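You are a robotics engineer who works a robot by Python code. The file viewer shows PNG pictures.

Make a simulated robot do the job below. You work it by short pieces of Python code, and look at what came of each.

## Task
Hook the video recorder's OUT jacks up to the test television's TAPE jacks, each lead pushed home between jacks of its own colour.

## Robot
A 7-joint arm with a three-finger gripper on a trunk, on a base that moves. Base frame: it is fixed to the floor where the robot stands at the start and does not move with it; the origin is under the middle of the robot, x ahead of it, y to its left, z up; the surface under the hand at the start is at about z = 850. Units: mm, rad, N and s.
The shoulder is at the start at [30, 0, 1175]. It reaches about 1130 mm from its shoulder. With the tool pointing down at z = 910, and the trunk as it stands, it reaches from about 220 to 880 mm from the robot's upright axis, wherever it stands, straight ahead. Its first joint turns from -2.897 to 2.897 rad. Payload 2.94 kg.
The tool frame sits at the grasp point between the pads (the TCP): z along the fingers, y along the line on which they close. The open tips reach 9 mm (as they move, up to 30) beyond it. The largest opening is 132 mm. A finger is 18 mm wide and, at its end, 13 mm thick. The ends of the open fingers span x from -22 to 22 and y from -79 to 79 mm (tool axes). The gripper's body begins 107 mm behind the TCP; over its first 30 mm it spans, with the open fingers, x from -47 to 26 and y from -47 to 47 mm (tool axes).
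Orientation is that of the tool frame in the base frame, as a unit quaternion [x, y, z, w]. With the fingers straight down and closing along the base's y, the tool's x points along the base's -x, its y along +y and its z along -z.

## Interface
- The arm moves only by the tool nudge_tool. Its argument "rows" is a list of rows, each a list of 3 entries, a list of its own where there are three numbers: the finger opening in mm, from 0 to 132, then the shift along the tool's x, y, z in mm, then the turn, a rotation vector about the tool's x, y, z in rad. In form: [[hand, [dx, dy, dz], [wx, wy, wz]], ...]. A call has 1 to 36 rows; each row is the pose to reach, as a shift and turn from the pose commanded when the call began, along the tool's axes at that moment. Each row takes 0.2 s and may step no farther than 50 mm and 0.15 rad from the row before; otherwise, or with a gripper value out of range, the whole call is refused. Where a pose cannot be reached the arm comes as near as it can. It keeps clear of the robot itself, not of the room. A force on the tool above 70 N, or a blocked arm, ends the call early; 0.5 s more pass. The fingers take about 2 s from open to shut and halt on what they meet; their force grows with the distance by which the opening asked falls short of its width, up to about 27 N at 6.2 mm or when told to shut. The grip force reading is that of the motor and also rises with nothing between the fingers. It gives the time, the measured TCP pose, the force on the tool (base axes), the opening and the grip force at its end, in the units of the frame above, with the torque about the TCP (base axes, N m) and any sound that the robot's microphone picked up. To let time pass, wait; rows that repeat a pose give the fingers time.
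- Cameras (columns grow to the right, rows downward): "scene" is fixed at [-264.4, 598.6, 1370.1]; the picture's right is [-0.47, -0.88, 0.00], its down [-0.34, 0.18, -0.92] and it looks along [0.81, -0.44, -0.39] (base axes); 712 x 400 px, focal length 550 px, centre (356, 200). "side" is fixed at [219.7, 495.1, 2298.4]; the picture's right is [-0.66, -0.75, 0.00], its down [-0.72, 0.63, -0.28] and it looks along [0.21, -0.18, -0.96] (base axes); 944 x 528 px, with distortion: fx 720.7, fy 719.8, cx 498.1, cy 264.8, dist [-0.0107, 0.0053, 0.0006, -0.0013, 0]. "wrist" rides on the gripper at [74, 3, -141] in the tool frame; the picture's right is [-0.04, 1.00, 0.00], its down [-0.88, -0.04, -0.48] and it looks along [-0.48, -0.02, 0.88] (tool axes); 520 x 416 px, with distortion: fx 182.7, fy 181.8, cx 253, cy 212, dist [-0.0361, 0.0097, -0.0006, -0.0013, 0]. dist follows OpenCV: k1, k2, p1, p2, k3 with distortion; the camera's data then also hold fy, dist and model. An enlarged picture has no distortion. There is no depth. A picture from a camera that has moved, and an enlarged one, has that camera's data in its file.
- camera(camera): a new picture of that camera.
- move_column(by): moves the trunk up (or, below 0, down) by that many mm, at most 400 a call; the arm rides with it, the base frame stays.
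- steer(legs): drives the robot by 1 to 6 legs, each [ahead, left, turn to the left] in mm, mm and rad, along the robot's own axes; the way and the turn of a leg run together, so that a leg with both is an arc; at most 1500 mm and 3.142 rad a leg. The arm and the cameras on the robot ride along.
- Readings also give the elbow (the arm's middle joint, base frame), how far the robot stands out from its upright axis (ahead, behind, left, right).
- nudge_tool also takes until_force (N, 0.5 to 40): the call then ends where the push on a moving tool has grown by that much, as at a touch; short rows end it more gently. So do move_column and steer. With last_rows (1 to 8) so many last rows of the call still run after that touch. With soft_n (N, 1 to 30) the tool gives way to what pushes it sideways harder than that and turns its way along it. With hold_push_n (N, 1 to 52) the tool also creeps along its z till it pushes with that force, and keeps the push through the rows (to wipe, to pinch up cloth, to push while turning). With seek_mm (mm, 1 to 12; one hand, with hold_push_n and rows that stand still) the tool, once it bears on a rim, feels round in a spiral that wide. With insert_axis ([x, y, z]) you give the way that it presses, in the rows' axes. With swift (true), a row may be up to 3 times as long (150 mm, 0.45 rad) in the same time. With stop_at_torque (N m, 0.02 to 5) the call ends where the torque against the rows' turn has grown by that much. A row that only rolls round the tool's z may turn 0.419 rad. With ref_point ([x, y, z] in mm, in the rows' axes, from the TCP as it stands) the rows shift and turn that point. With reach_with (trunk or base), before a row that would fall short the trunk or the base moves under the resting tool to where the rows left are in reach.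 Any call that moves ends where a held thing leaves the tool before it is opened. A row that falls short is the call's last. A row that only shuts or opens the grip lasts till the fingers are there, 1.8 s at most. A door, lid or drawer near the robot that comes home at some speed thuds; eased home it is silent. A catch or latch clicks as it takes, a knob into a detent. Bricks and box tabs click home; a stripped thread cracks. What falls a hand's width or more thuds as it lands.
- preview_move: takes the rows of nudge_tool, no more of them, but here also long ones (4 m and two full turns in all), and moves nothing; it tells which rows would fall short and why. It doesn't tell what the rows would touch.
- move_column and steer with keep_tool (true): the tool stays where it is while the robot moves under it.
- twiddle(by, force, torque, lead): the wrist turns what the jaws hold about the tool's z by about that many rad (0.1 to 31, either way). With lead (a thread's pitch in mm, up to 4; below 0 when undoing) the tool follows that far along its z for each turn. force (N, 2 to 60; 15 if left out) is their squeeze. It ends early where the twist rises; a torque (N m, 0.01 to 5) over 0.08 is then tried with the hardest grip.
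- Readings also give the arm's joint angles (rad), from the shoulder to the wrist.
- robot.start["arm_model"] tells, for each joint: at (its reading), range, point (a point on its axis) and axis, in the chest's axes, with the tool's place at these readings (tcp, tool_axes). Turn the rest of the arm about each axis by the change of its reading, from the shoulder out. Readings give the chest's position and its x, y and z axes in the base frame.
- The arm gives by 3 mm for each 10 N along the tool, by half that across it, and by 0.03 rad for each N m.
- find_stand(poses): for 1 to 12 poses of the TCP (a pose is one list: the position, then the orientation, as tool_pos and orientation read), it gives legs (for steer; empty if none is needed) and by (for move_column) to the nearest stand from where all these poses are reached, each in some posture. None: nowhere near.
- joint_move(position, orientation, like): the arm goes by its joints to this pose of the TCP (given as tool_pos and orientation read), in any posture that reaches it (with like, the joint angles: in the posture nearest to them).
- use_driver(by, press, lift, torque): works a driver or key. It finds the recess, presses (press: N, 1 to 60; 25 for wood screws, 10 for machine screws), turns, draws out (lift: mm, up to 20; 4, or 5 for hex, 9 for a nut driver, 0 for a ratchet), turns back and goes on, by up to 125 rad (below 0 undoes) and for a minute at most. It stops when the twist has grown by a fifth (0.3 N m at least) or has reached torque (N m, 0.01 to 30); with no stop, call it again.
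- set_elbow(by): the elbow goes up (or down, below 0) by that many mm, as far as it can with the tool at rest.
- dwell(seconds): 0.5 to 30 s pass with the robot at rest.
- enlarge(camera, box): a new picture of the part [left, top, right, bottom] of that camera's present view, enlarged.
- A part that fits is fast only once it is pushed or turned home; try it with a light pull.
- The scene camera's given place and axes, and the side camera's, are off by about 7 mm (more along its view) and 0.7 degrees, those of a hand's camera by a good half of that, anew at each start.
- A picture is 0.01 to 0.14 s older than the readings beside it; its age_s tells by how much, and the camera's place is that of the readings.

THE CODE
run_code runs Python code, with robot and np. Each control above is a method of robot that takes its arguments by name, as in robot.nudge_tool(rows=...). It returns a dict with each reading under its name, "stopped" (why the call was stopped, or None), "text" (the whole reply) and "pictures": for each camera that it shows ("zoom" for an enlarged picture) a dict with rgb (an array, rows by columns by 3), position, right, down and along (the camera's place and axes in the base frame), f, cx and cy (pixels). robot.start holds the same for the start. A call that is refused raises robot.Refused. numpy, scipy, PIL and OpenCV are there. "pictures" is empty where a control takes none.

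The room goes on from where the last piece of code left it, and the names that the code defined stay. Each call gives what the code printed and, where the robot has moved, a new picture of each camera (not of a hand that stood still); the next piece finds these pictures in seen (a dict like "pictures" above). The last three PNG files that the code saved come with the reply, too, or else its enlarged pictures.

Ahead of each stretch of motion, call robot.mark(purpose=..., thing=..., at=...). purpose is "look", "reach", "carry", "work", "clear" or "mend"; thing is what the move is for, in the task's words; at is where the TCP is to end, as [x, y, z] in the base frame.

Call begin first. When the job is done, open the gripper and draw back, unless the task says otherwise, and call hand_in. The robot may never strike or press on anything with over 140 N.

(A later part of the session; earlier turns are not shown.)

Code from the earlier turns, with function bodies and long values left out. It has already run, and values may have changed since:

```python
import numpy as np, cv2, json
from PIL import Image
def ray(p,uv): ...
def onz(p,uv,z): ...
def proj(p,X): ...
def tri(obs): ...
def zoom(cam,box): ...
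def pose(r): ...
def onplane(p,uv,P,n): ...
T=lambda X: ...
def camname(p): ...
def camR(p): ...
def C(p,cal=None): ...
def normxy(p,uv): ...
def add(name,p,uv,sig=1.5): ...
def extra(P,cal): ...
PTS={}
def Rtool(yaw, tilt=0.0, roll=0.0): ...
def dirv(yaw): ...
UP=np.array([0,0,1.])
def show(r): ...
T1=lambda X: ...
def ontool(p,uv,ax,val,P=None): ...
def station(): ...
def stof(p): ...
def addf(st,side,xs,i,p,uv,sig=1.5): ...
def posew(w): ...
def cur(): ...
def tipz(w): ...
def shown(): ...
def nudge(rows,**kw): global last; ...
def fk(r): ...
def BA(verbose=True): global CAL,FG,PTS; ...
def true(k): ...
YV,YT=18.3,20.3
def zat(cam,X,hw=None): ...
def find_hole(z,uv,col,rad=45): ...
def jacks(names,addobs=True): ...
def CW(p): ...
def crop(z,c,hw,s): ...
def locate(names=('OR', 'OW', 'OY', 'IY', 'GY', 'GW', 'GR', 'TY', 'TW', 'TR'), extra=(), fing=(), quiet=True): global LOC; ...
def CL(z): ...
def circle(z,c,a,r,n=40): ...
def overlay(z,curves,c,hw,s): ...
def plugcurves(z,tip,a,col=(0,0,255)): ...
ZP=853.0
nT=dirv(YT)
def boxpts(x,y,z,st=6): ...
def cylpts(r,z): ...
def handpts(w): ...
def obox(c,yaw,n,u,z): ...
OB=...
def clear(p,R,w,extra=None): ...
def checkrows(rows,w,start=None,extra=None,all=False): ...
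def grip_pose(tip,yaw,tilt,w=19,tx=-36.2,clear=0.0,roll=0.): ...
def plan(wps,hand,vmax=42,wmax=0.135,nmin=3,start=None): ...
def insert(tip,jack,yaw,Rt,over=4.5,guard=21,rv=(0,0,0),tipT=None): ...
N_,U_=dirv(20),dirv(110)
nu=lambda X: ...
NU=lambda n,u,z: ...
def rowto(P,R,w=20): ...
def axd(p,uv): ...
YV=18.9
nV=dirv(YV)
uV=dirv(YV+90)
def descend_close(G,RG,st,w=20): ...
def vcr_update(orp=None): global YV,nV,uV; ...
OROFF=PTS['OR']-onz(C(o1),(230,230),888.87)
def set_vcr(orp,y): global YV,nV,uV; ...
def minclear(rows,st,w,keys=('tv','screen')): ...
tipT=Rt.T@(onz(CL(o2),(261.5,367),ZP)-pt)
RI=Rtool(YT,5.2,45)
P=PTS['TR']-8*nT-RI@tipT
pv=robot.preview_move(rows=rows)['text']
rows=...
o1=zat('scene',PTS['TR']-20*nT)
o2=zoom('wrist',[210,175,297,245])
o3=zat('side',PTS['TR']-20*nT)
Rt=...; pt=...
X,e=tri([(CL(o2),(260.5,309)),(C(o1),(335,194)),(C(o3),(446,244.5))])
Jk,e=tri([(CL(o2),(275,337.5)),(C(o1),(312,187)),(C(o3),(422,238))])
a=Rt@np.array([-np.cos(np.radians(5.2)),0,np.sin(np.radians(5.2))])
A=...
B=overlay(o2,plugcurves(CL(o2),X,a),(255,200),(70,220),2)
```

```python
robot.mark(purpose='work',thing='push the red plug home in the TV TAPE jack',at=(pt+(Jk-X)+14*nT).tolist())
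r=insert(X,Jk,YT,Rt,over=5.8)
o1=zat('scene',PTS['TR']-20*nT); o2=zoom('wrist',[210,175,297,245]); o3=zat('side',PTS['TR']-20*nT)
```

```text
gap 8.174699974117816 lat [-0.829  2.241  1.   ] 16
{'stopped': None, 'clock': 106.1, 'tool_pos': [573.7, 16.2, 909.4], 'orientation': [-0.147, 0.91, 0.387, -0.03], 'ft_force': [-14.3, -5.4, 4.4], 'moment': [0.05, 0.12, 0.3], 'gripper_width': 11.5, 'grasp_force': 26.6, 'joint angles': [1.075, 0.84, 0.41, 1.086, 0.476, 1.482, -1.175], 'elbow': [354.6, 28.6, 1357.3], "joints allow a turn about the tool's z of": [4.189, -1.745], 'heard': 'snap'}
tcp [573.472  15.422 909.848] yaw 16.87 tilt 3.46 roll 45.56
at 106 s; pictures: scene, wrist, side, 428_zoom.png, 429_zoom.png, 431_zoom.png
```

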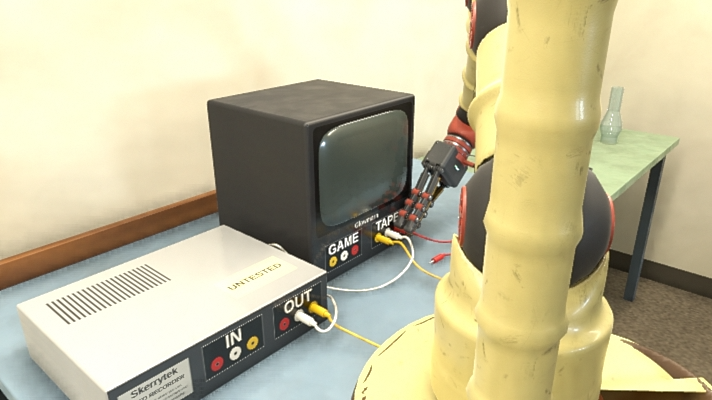

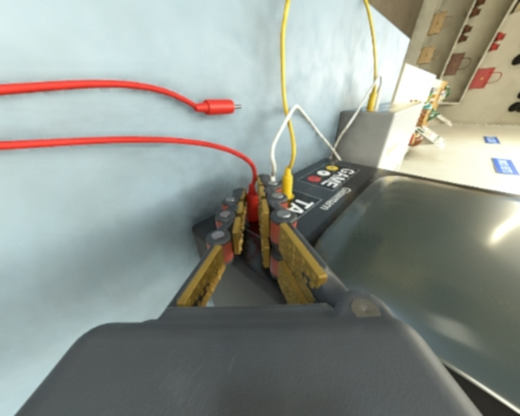

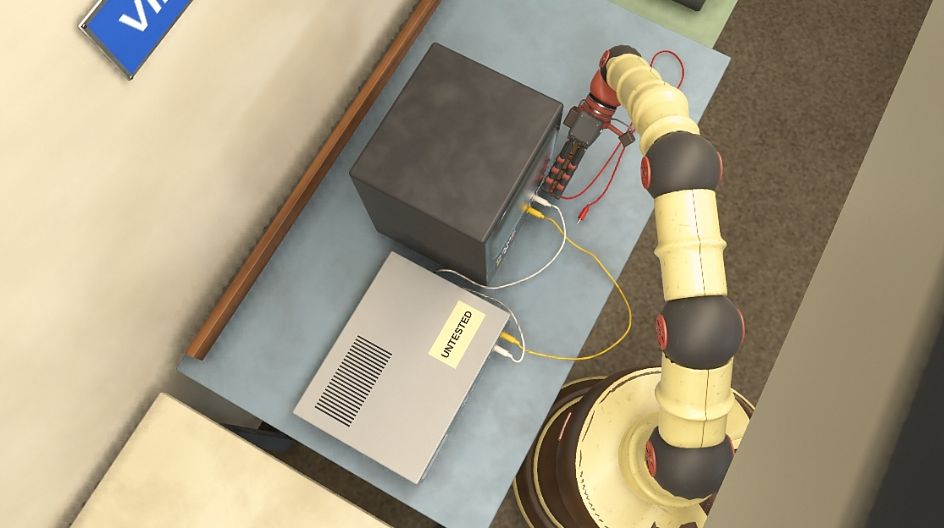

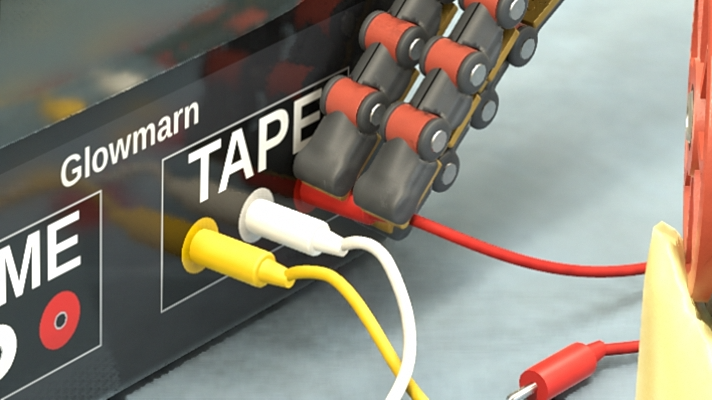

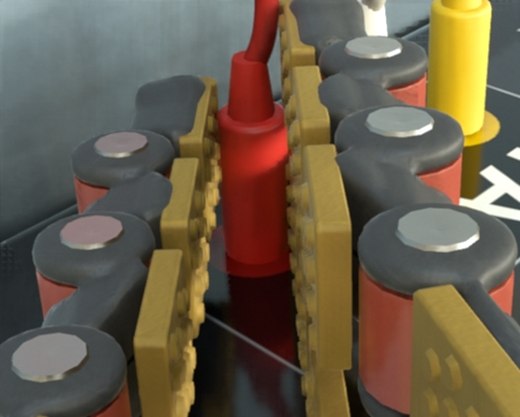

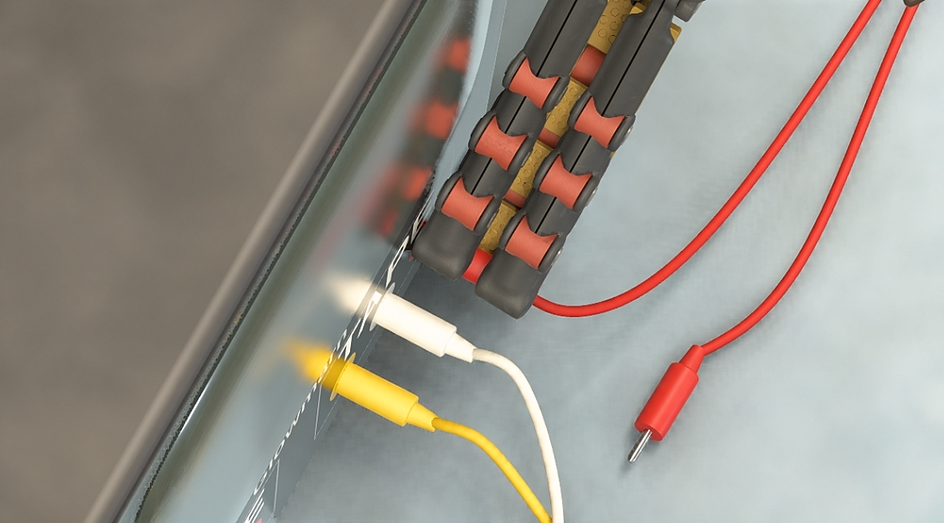

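```python
pt=pt+(Jk-X)+14*nT
robot.mark(purpose='work',thing='light pull on the red plug',at=(pt-nT).tolist())
r=nudge([[0,(Rt.T@(-nT*q)).tolist(),[0,0,0]] for q in (3.2,6.2,7.8,7.8,7.8)])
o2=zoom('wrist',[210,175,297,245])
print([nu(onz(C(o3),q,z)) for q,z in [((570,311),886),((620,301),880),((680,260),870),((740,195),858)]])
tR=onz(C(o3),(630,461),ZP); eR=onz(C(o3),(699,348),ZP); yw=np.degrees(np.arctan2(*(tR-eR)[1::-1])); print(tR,PTS['R2t'],yw)
OB['pTR']=obox(PTS['TR'],YT,(-60,0),(-14,6),(880,895))
G0,RG,_=grip_pose(tR,107.7,4,tx=-36.8); print(nu(G0),clear(G0,RG,20))
G=G0+UP*20
st=(pt-nT*1.0,Rt); zt=Rt[:,2]
rows=plan([(pt-zt*24-nT*6,Rt,2),(NU(508,-200,950),Rtool(24,5,36)),(NU(472,-186,945),Rtool(64,4.5,8)),(G+UP*14-N_*2,Rtool(104,4,0)),(G,RG,1.5)],20,vmax=30,start=st)
checkrows(rows[4:],20,st); print(robot.preview_move(rows=rows)['text'])
```

```text
{'stopped': None, 'clock': 107.2, 'tool_pos': [573.2, 16.4, 909.1], 'orientation': [-0.146, 0.911, 0.386, -0.021], 'ft_force': [2.2, 3.2, 1.7], 'mean force': [2.11, 2.61, 2.46], 'moment': [0.12, -0.11, 0.02], 'gripper_width': 11.5, 'grasp_force': 26.3, 'joint angles': [1.084, 0.824, 0.419, 1.101, 0.485, 1.468, -1.189], 'elbow': [350.2, 27.0, 1357.3], "joints allow a turn about the tool's z of": [4.189, -1.745]}
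tcp [573.387  15.18  909.51 ] yaw 16.38 tilt 3.89 roll 45.33
[array([ 510.564, -167.073,  886.   ]), array([ 497.301, -181.393,  880.   ]), array([ 486.456, -209.845,  870.   ]), array([ 479.735, -248.06 ,  858.   ])]
[487.945  29.358 853.   ] [487.573  29.403 852.971] 107.5062183213604
[ 467.002 -178.082  880.51 ] {'tv': (52.8, 'wrist'), 'screen': (46.8, 'wrist'), 'vcr': (263.1, 'box'), 'table': (-0.1, 'tips'), 'rail': (488.8, 'fing'), 'wall': (517.6, 'wrist'), 'pTY': (64.8, 'fing'), 'pTW': (28.4, 'fing'), 'pTR': (9.5, 'fing')}
17 rows {'tv': (31.2, 'box', 1), 'screen': (32.9, 'box', 5), 'vcr': (265.4, 'fing', 7), 'table': (19.9, 'tips', 16), 'rail': (468.3, 'box', 0), 'wall': (482.7, 'box', 0), 'pTY': (61.2, 'tips', 2), 'pTW': (28.0, 'fing', 16), 'pTR': (9.5, 'fing', 16)}
every row is in reach
at 107 s; pictures: scene, wrist, side, 435_zoom.png
```

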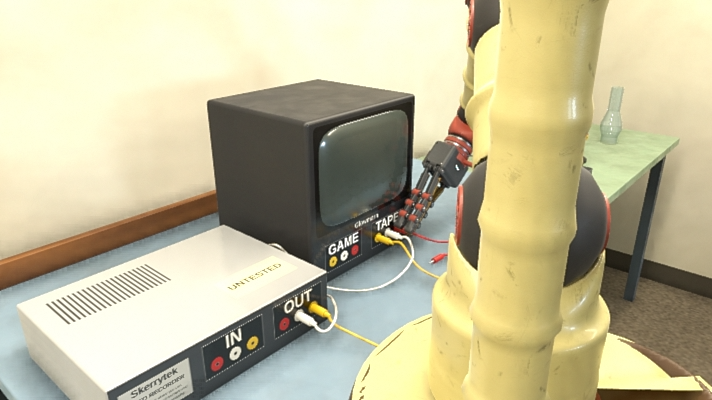

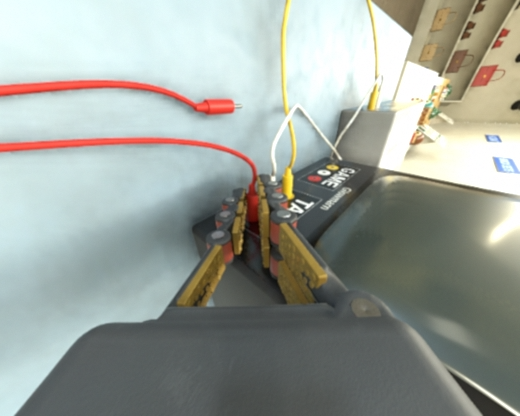

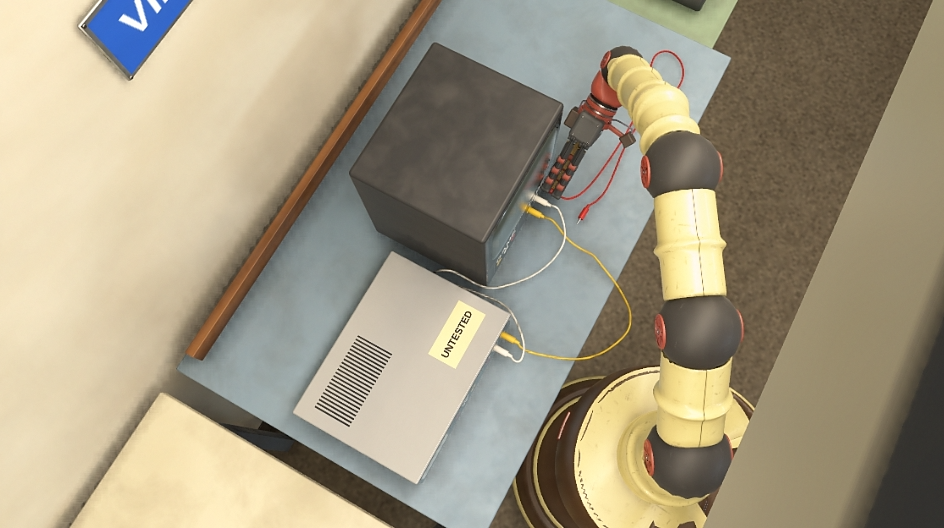

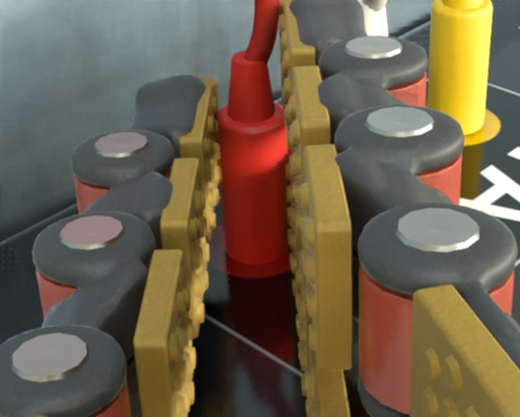

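```python
G=G0+UP*20-N_*3
rows=plan([(pt-zt*24-nT*6,Rt,2),(NU(508,-200,950),Rtool(24,5,36)),(NU(468,-186,945),Rtool(64,4.5,8)),(G+UP*14-N_*2,Rtool(104,4,0)),(G,RG,1.5)],20,vmax=30,start=st)
robot.mark(purpose='clear',thing='red plug in the TV TAPE jack',at=pt.tolist())
robot.nudge_tool(rows=[[20,[0,0,0],[0,0,0]]])
robot.mark(purpose='reach',thing='red lead, second plug',at=G0.tolist())
nudge(rows)
o1=zat('scene',PTS['R2t']+UP*35+U_*10); o2=zoom('wrist',[210,160,297,230]); o3=zat('side',PTS['R2t'])
```

```text
{'stopped': None, 'clock': 113.0, 'tool_pos': [497.0, -4.3, 901.0], 'orientation': [0.805, -0.592, -0.03, -0.022], 'ft_force': [-0.3, 0.2, -0.4], 'moment': [0.03, -0.02, 0.01], 'gripper_width': 19.5, 'grasp_force': 0.1, 'joint angles': [0.991, 0.271, 0.686, 1.571, 0.08, 0.667, -2.496], 'elbow': [268.3, 121.0, 1485.8], "joints allow a turn about the tool's z of": [5.411, -0.524]}
tcp [494.872  -7.062 901.648] yaw 107.34 tilt 4.17 roll 0.17
at 113 s; pictures: scene, wrist, side, 442_zoom.png, 443_zoom.png, 445_zoom.png
```

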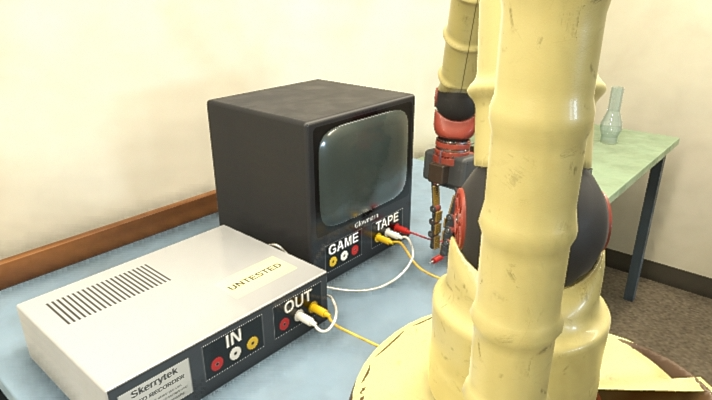

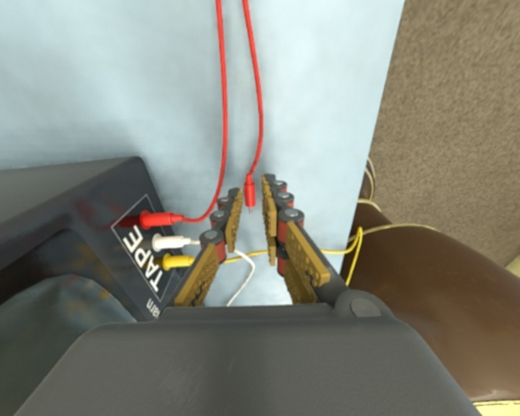

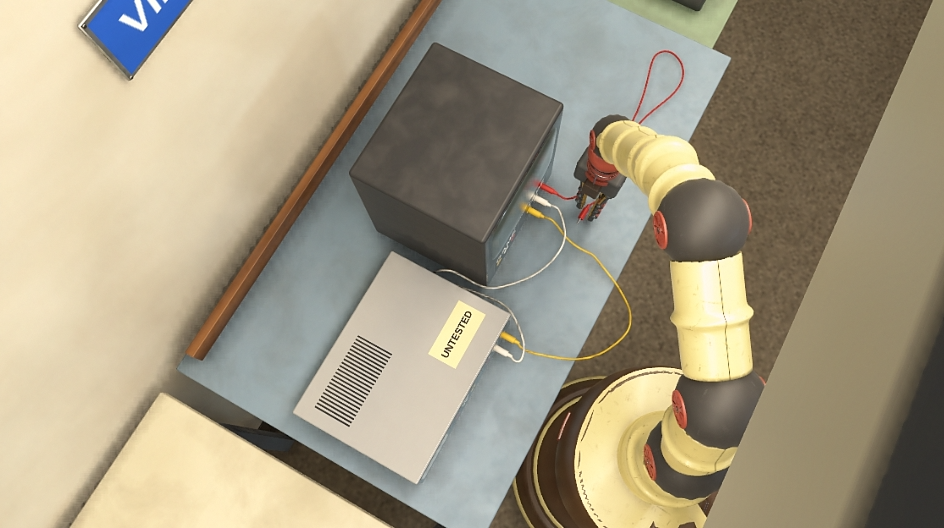

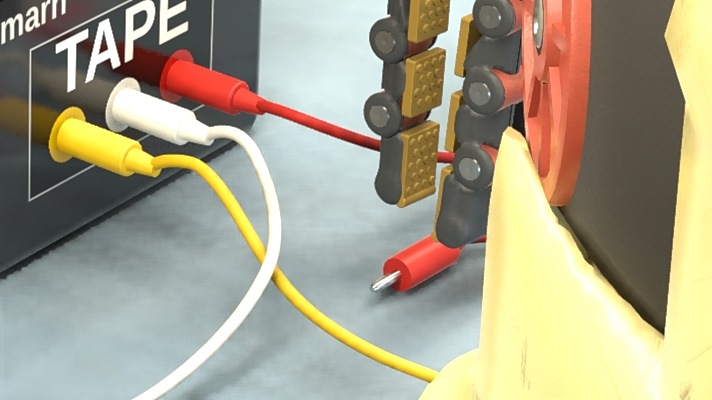

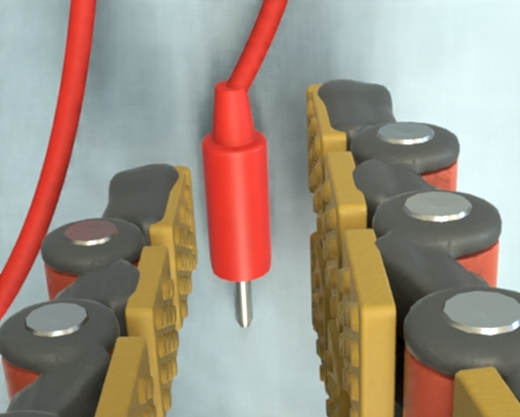

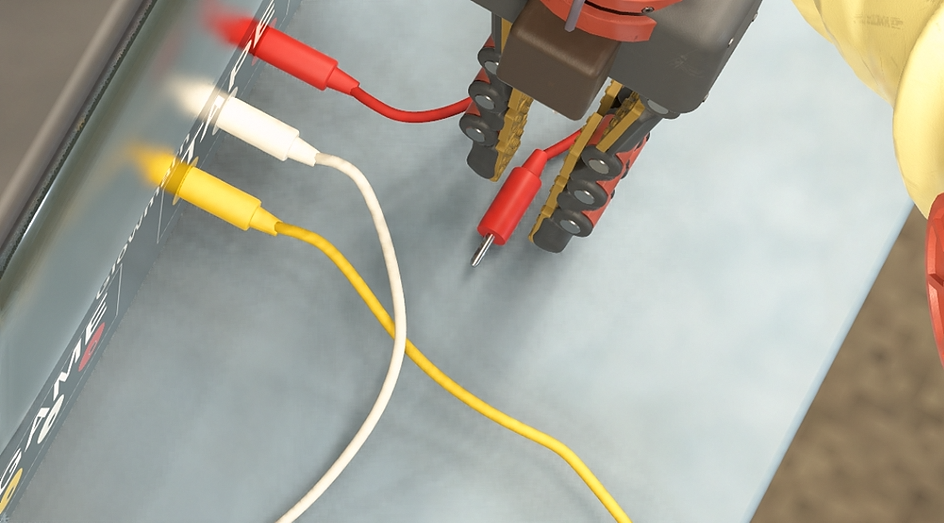

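```python
tR,e=tri([(C(o1),(372,289)),(C(o3),(473,265))]);print(tR,e)
pt,Rt=locate(names=(),extra=[(PTS['R2t'],o2,(246,327))],fing=[(1,-1,0,o1,(470,170)),(1,-1,1,o1,(480,95)),(1,-1,2,o1,(490,18)),(-1,-1,0,o1,(379,117)),(-1,-1,1,o1,(385,42)),(1,-1,0,o3,(570,227)),(1,-1,1,o3,(584,197)),(1,-1,2,o3,(599,166)),(-1,-1,0,o3,(476,134)),(-1,-1,1,o3,(485,102))])
t2=onz(CL(o2),(246,327),ZP); e2=onz(CL(o2),(232,86),ZP); yw=np.degrees(np.arctan2(*(t2-e2)[1::-1])); print(t2,yw,np.linalg.norm(t2-e2))
G0,RG,zc=grip_pose(t2,yw,3.8,tx=-36.7,clear=-0.9,w=19.5); print(G0,zc,Rt.T@(G0-pt))
assert abs(yw-107.5)<2 and np.linalg.norm(G0-pt)<27
descend_close(G0,RG,(pt,Rt))
o1=zat('scene',PTS['R2t']+UP*25+U_*10); o2=zoom('wrist',[210,165,297,235]); o3=zat('side',PTS['R2t'])
```

```text
[487.923  29.17  852.73 ] [0.05292050966133663, 0.05292050966143612]
locate ['x'] corr [ 0.806  0.604 -0.761] [ 0.01  -0.027  0.   ] sd [0.169 0.143 0.19 ] res [-1.3  0.2 -1.1 -0.1 -1.3 -0.7 -1.2 -0.4  0.3  0.2  0.2  0.7  0.1 -0.8  0.1 -0.5 -0.4 -0.   0.5  0.5  0.8 -0. ]
[487.333  29.28  853.   ] 107.23804707234684 50.90506152912467
[498.756  -7.535 879.588] 29.084392998227305 [ 3.491 -2.67  21.094]
{'stopped': None, 'clock': 114.7, 'tool_pos': [499.1, -6.4, 880.5], 'orientation': [0.806, -0.591, -0.028, -0.022], 'ft_force': [0.0, 0.7, -0.2], 'mean force': [-0.67, 0.07, 0.29], 'moment': [-0.04, 0.0, 0.01], 'gripper_width': 11.9, 'grasp_force': 27.0, 'joint angles': [0.99, 0.307, 0.7, 1.552, 0.084, 0.632, -2.498], 'elbow': [278.7, 116.6, 1467.9], "joints allow a turn about the tool's z of": [5.411, -0.524]}
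tcp [498.632  -6.003 880.102] yaw 107.27 tilt 3.93 roll -0.08
at 115 s; pictures: scene, wrist, side, 451_zoom.png, 452_zoom.png, 454_zoom.png
```

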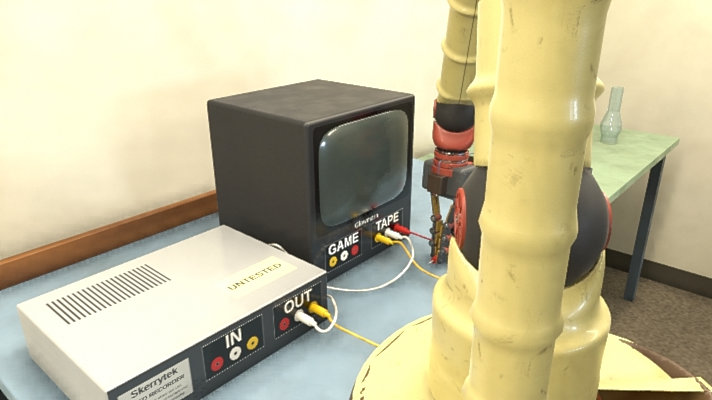

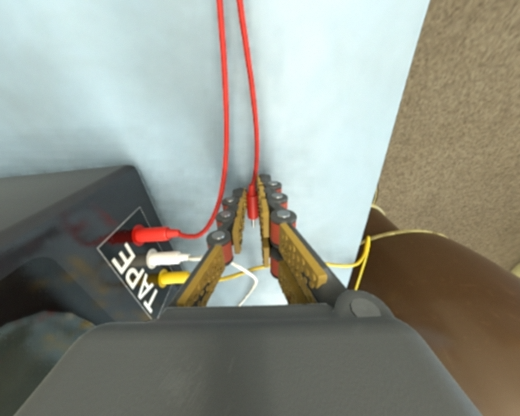

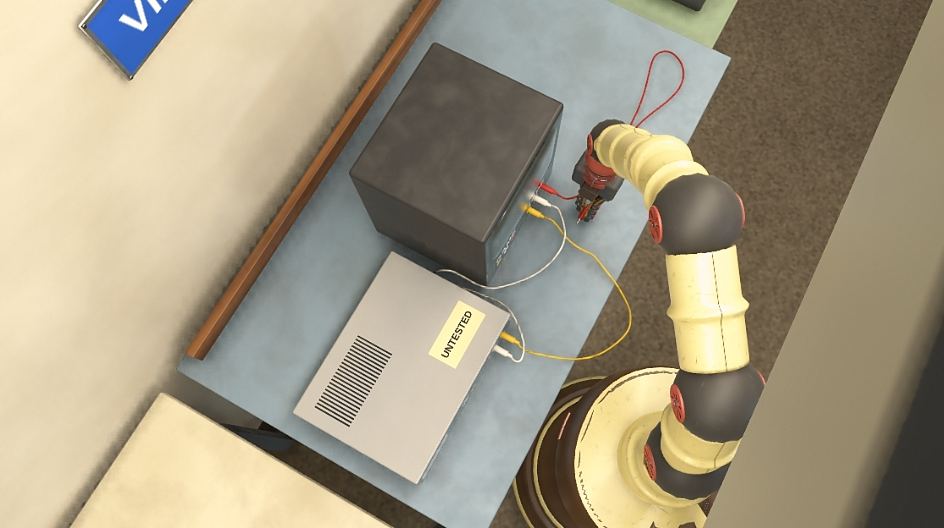

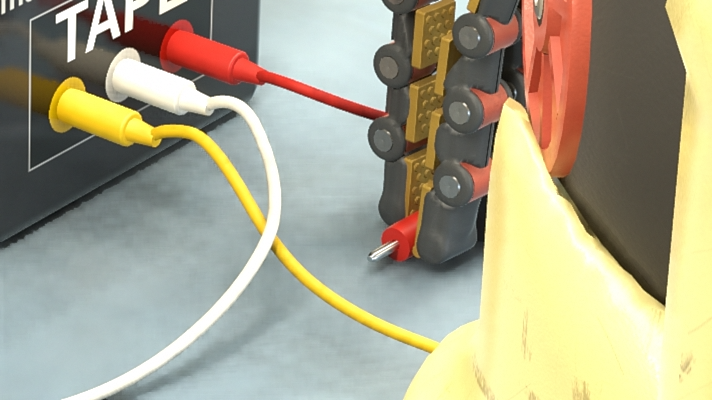

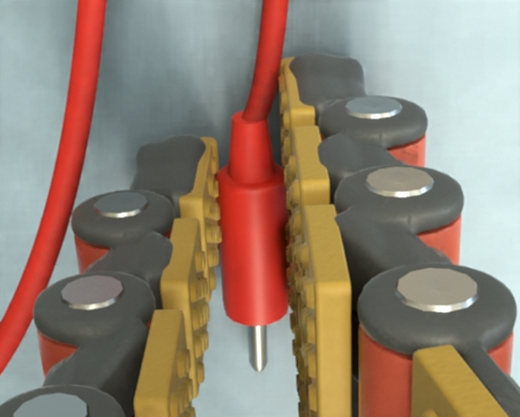

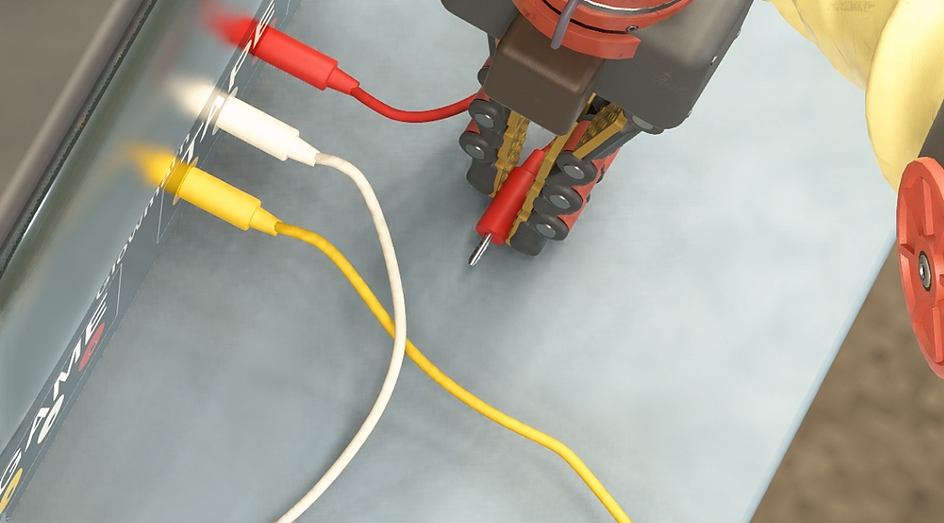

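```python
z=zat('scene',PTS['OR']); h=find_hole(z,proj(C(z),PTS['OR']),'R',30); orp=onz(C(z),h[1],888.87)
P_,y_=vcr_update(orp); print(orp,y_,orp+OROFF-PTS['OR']); set_vcr(orp,y_)
tR,e=tri([(C(o1),(369,259)),(C(o3),(470,264))]);print(tR,e)
pt,Rt=locate(names=(),extra=[(tR,o2,(260,371))],fing=[(1,-1,0,o1,(450,187)),(1,-1,1,o1,(459,112)),(1,-1,2,o1,(468,37)),(-1,-1,0,o1,(384,140)),(-1,-1,1,o1,(388,67)),(1,-1,0,o3,(546,230)),(1,-1,1,o3,(559,201)),(1,-1,2,o3,(573,171)),(-1,-1,0,o3,(475,150)),(-1,-1,1,o3,(484,119))])
tipT=Rt.T@(tR-pt); print(tipT)
OB['pOW']=obox(PTS['OW'],YV,(-62,0),(-60,6),(880,895)); OB['loopW']=obox(PTS['OW'],YV,(-66,0),(-110,-22),(850,925))
RI=Rtool(YV,4.5); P=PTS['OR']-8*nV-RI@tipT; print(nu(P))
rows=plan([(pt+UP*35-N_*6,Rt,2),(NU(445,-100,965),Rtool(100,4)),(NU(412,130,975),Rtool(58,4.2)),(NU(414,215,940),Rtool(27,4.5)),(P-nV*9+uV*1,RI),(P,RI,1.5)],0,vmax=30,start=(pt,Rt))
checkrows(rows,12,(pt,Rt),tipT)
pv=robot.preview_move(rows=rows)['text']; print(pv)
assert pv.startswith('every') and minclear(rows,(pt,Rt),12,('tv','screen','vcr'))>15
robot.mark(purpose='carry',thing='red lead to the recorder OUT jack',at=P.tolist())
nudge(rows)
o1=zat('scene',PTS['OR']-15*nV); o2=zoom('wrist',[210,175,297,245]); o3=zat('side',PTS['OR'])
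```

```text
[386.976 366.977 888.87 ] 20.104989801363203 [ 0.893  0.37  -0.   ]
[488.961  29.611 852.418] [0.06487928666259461, 0.06487928666242136]
locate ['x'] corr [ 1.512 -1.807 -0.454] [-0.013 -0.011 -0.006] sd [0.191 0.182 0.223] res [-1.2 -1.1 -1.1 -0.2 -0.7  0.6 -0.   0.7 -1.3  0.6  0.3  0.4 -0.1 -1.3  0.3 -1.1  0.3 -0.7  0.2 -0.2  0.4 -0.6]
[-37.105  -0.384  29.831]
[441.842 212.909 915.687]
23 rows {'tv': (53.2, 'wrist', 0), 'screen': (47.2, 'wrist', 0), 'vcr': (8.0, 'plug', 22), 'table': (3.3, 'tips', 0), 'rail': (489.0, 'fing', 0), 'wall': (518.0, 'wrist', 0), 'pTY': (65.1, 'tips', 4), 'pTW': (30.3, 'fing', 0), 'pTR': (13.4, 'fing', 0), 'pOW': (5.4, 'tips', 21), 'loopW': (9.6, 'tips', 16)}
every row is in reach
{'stopped': None, 'clock': 120.3, 'tool_pos': [341.0, 352.1, 914.0], 'orientation': [-0.176, 0.984, 0.005, 0.037], 'ft_force': [-0.3, -1.1, -0.4], 'moment': [0.01, 0.01, 0.01], 'gripper_width': 11.9, 'grasp_force': 27.5, 'joint angles': [0.147, -0.202, 0.78, 2.22, 0.016, 0.264, -0.079], 'elbow': [149.2, 293.9, 1560.1], "joints allow a turn about the tool's z of": [2.967, -2.967]}
tcp [339.716 352.463 914.259] yaw 20.22 tilt 4.31 roll -0.09
at 121 s; pictures: scene, wrist, side, 469_zoom.png, 470_zoom.png, 472_zoom.png
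```

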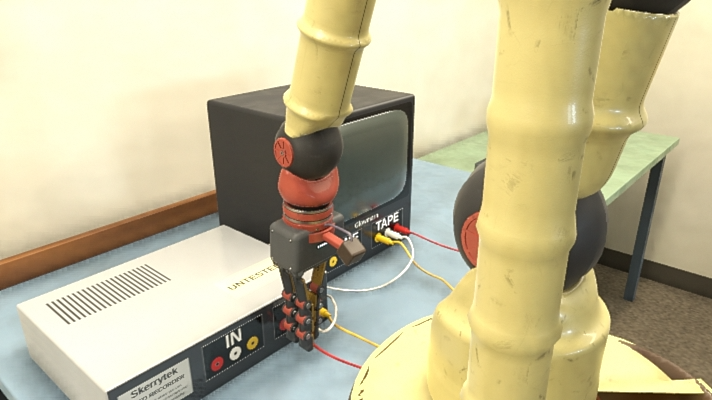

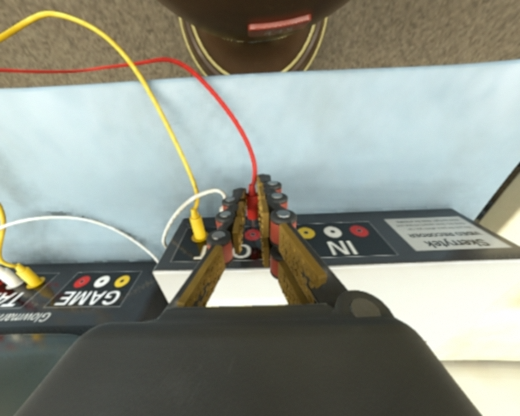

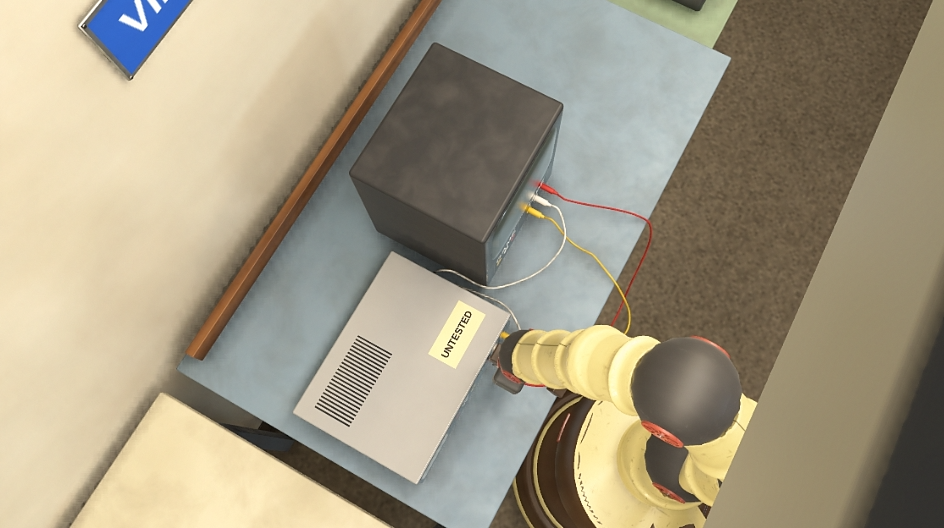

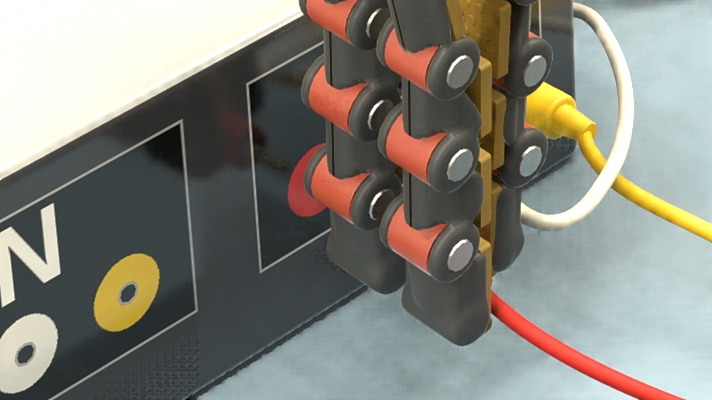

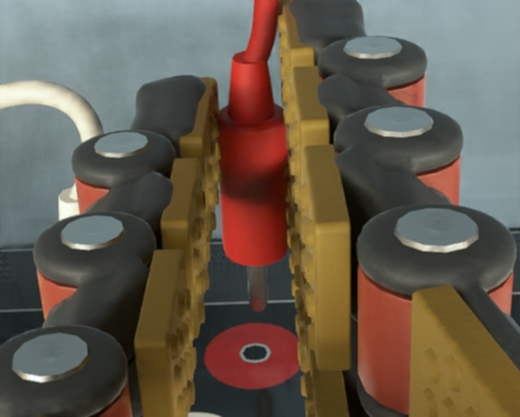

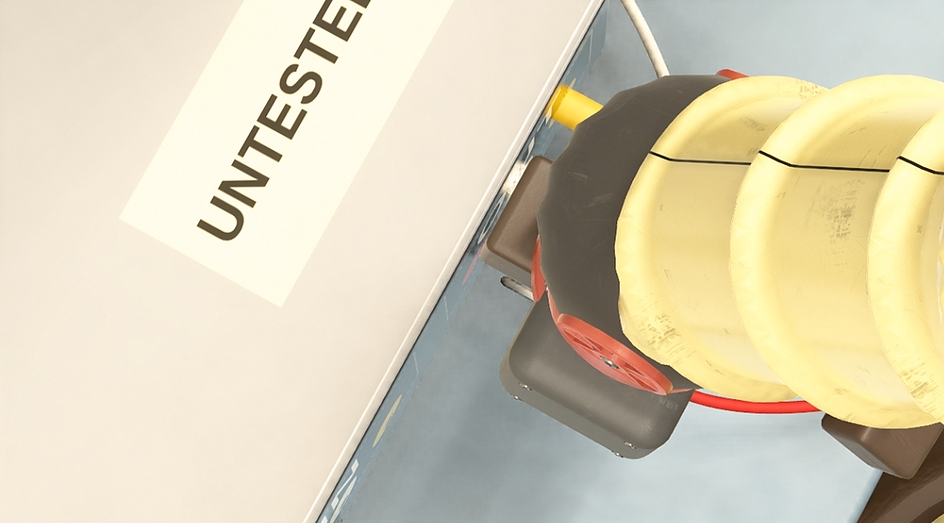

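```python
pt,Rt=locate(names=('IY','IW','IR','GY','GW','GR'),extra=[(PTS['OR'],o2,(255.5,352.5))],fing=[(1,1,0,o1,(461,255)),(1,1,1,o1,(461,165)),(1,1,2,o1,(461,72)),(-1,1,0,o1,(531,161)),(-1,1,1,o1,(535,71))])
X2,e=tri([(CL(o2),(259,311.5)),(C(o3),(500,279.5))]);print(X2,e,Rt.T@(X2-pt),tipT)
tipT=(tipT*2+Rt.T@(X2-pt))/3; X=pt+Rt@tipT
d=PTS['OR']-X; print(d@nV,d@uV,d[2]); assert np.linalg.norm(X-X2)<1.2 and abs(d@uV)<3 and abs(d[2])<3
PH=pt+d+14*nV
robot.mark(purpose='work',thing='push the red plug home in the recorder OUT jack',at=PH.tolist())
r=insert(X,PTS['OR'],YV,Rt,over=-6,guard=10)
o2=zoom('wrist',[210,175,297,245])
```

```text
locate ['IY', 'IW', 'IR', 'GY', 'GW', 'GR', 'x'] corr [ 0.648 -1.069  1.109] [-0.006 -0.035 -0.019] sd [0.108 0.091 0.117] res [ 0.1 -0.1 -0.   0.2 -0.3  0.3 -0.1  0.2 -0.1  0.1 -0.1 -0.1  0.3  0.1 -0.1  0.5 -0.1 -0.2 -0.4 -0.4 -0.1 -0.1  0.3 -0.5]
[377.549 364.961 888.461] [0.21448082149621547, 0.21448082149636233] [-37.475  -0.147  29.936] [-37.105  -0.384  29.831]
9.81832622761654 -1.0691130298504348 0.34645823162270517
gap 9.81832622761654 lat [ 0.367 -1.004  0.346] 9
{'stopped': None, 'clock': 124.2, 'tool_pos': [357.7, 357.4, 915.2], 'orientation': [-0.175, 0.984, 0.005, 0.037], 'ft_force': [-2.5, 0.1, 1.6], 'moment': [0.01, 0.05, -0.01], 'gripper_width': 11.9, 'grasp_force': 26.4, 'joint angles': [0.145, -0.169, 0.773, 2.176, 0.01, 0.283, -0.073], 'elbow': [160.7, 300.0, 1554.4], "joints allow a turn about the tool's z of": [2.967, -2.793]}
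tcp [357.178 358.261 914.996] yaw 20.14 tilt 4.33 roll -0.06
at 124 s; pictures: scene, wrist, side, 479_zoom.png, 480_zoom.png, 483_zoom.png
```

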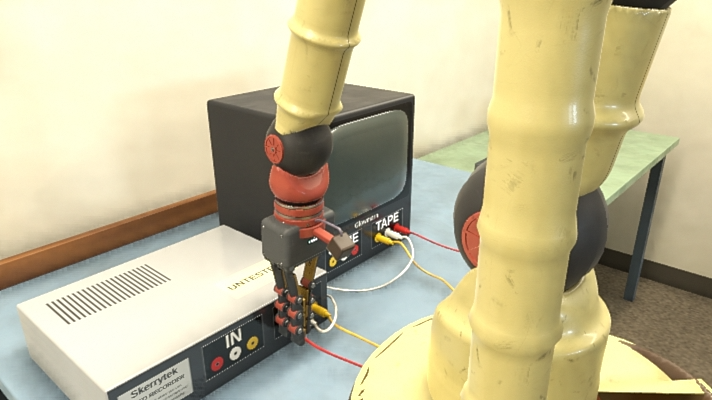

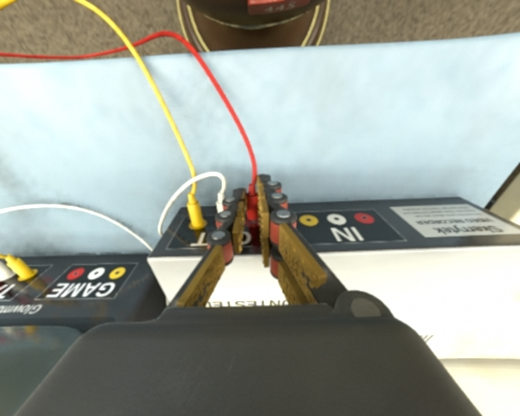

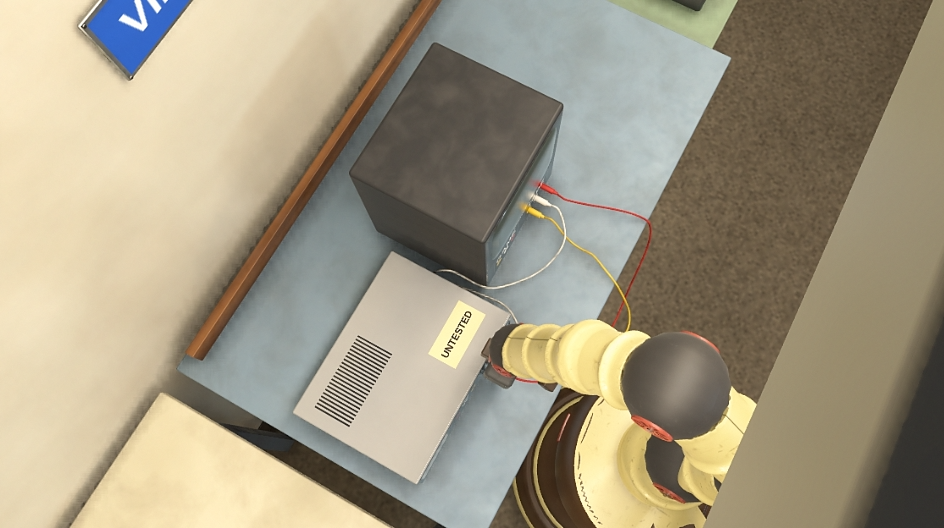

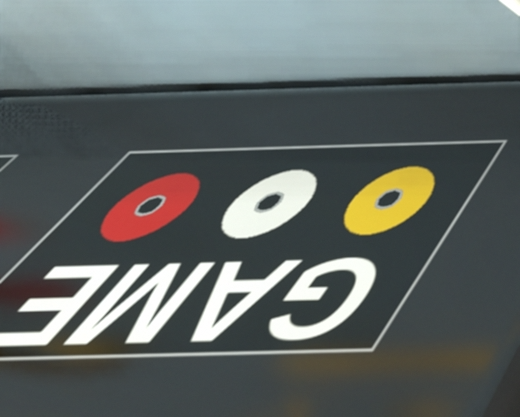

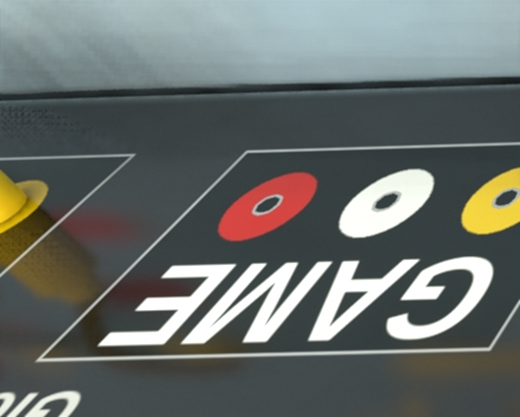

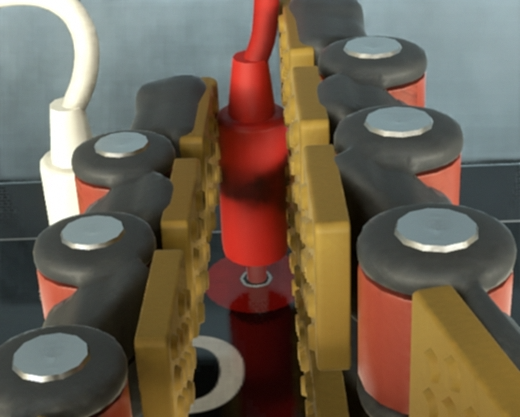

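```python
r=nudge([[0,(Rt.T@(12.0*nV-0.8*UP)).tolist(),[0,0,0]]])
o1=zat('scene',PTS['OR']-15*nV); o2=zoom('wrist',[210,175,297,245])
im=np.array(crop(o2,(190,190),(170,150),3)).astype(float); Image.fromarray((255*(im/255)**0.65).astype(np.uint8)).save('cmp.png');Image.fromarray(o1['rgb']).save('a.png')
```

```text
{'stopped': None, 'clock': 125.0, 'tool_pos': [364.9, 359.9, 914.7], 'orientation': [-0.175, 0.984, 0.004, 0.032], 'ft_force': [-10.0, -6.2, 4.7], 'moment': [-0.18, 0.23, 0.0], 'gripper_width': 11.9, 'grasp_force': 26.7, 'joint angles': [0.141, -0.143, 0.77, 2.147, 0.002, 0.302, -0.061], 'elbow': [166.9, 301.9, 1552.1], "joints allow a turn about the tool's z of": [2.967, -2.967]}
tcp [364.773 359.9   914.472] yaw 20.06 tilt 3.49 roll -0.09
at 125 s; pictures: scene, wrist, side, cmp.png, a.png
```

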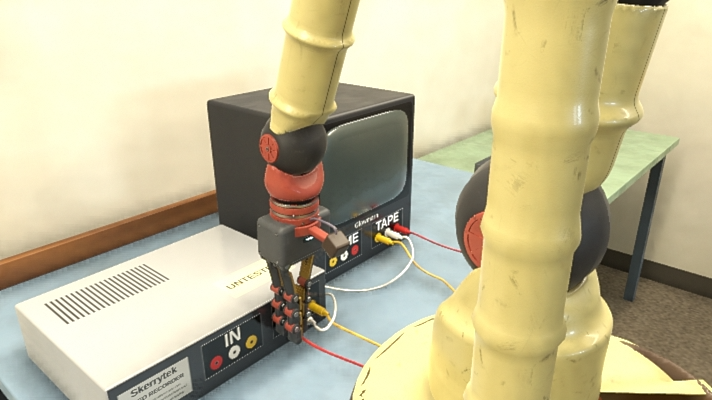

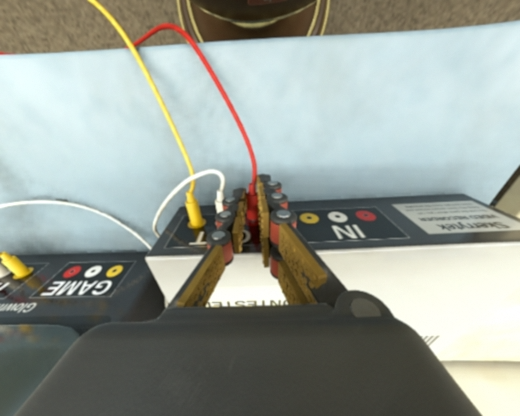

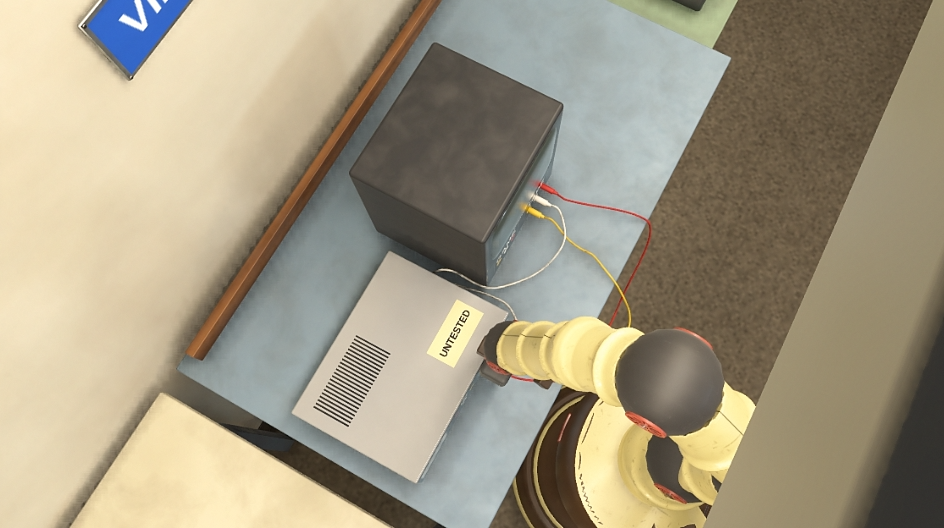

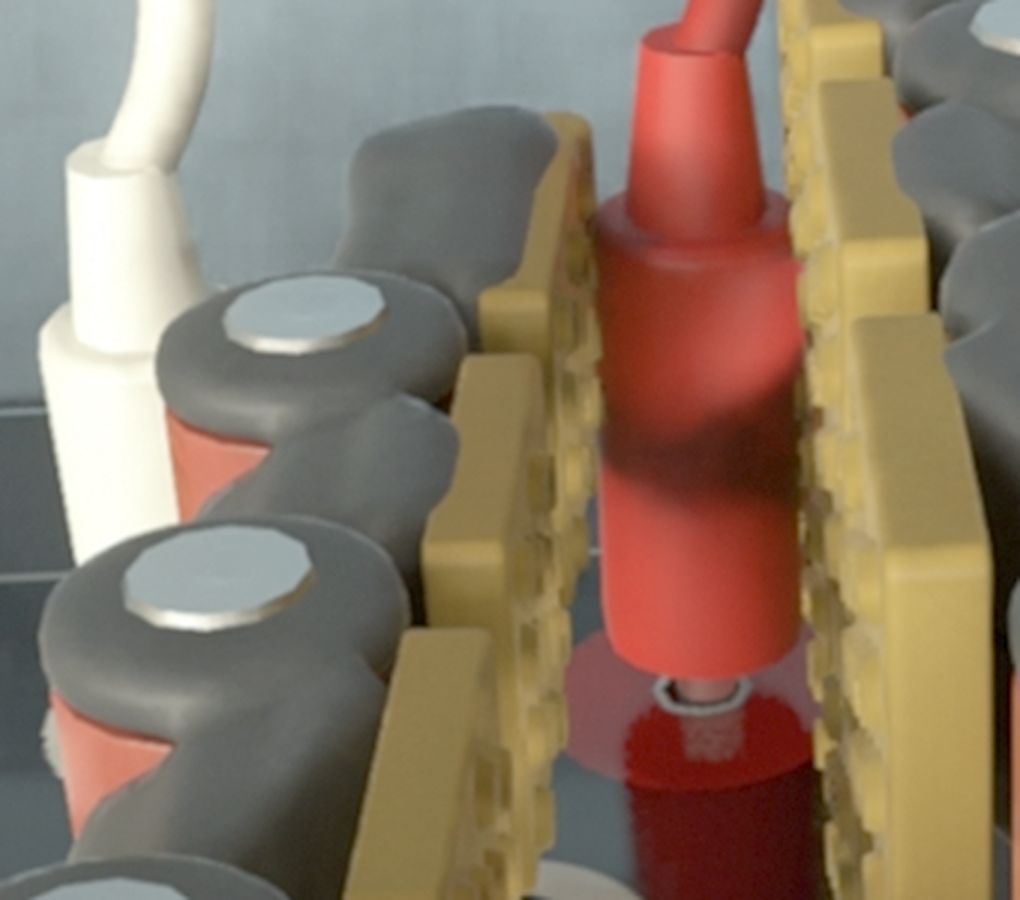

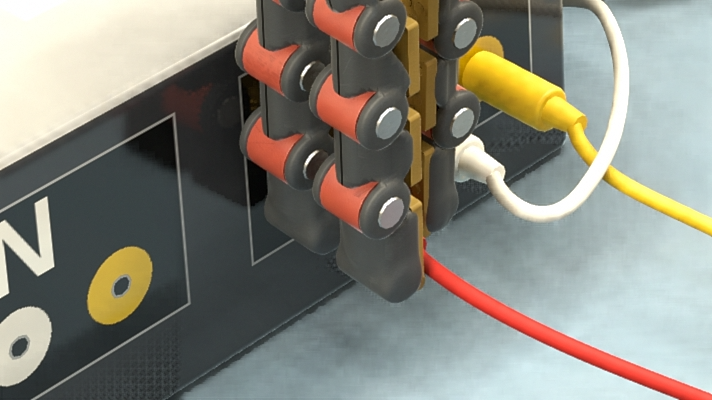

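```python
def vslide():
    z=zoom('scene',[190,315,309,382]); h=find_hole(z,proj(C(z),PTS['IY']),'Y',45); return (onz(C(z),h[1],888.87)-PTS['IY'])@nV
def rgap():
    z=zoom('wrist',[210,175,297,245]); im=z['rgb'].astype(float); col=im[30:130,52:66].min(2).mean(1); return z
print('slid',vslide())
rows=[[0,(Rt.T@(q*nV-min(1.1,0.55*(i+1))*UP)).tolist(),[0,0,0]] for i,q in enumerate([0,0.2,0.6,1.0,1.4,1.8,2.2,2.6])]
r=nudge(rows); print('slid',vslide())
oc=rgap()
f=lambda q:(255*(np.array(crop(q,(190,190),(170,150),2))/255)**0.65).astype(np.uint8)
Image.fromarray(np.hstack([f(o2),f(oc)])).save('cmp.png')
```

```text
slid 3.3246416602876194
{'stopped': None, 'clock': 127.1, 'tool_pos': [367.3, 361.2, 913.6], 'orientation': [-0.176, 0.984, 0.004, 0.034], 'ft_force': [-9.9, -6.4, 5.1], 'moment': [-0.1, 0.12, -0.03], 'gripper_width': 11.9, 'grasp_force': 26.9, 'joint angles': [0.143, -0.14, 0.77, 2.142, 0.003, 0.3, -0.063], 'elbow': [168.7, 302.7, 1554.3], "joints allow a turn about the tool's z of": [2.967, -2.967]}
tcp [365.893 359.689 913.047] yaw 20.08 tilt 3.75 roll -0.02
slid 4.944478268417849
at 128 s; pictures: scene, wrist, side, cmp.png
```

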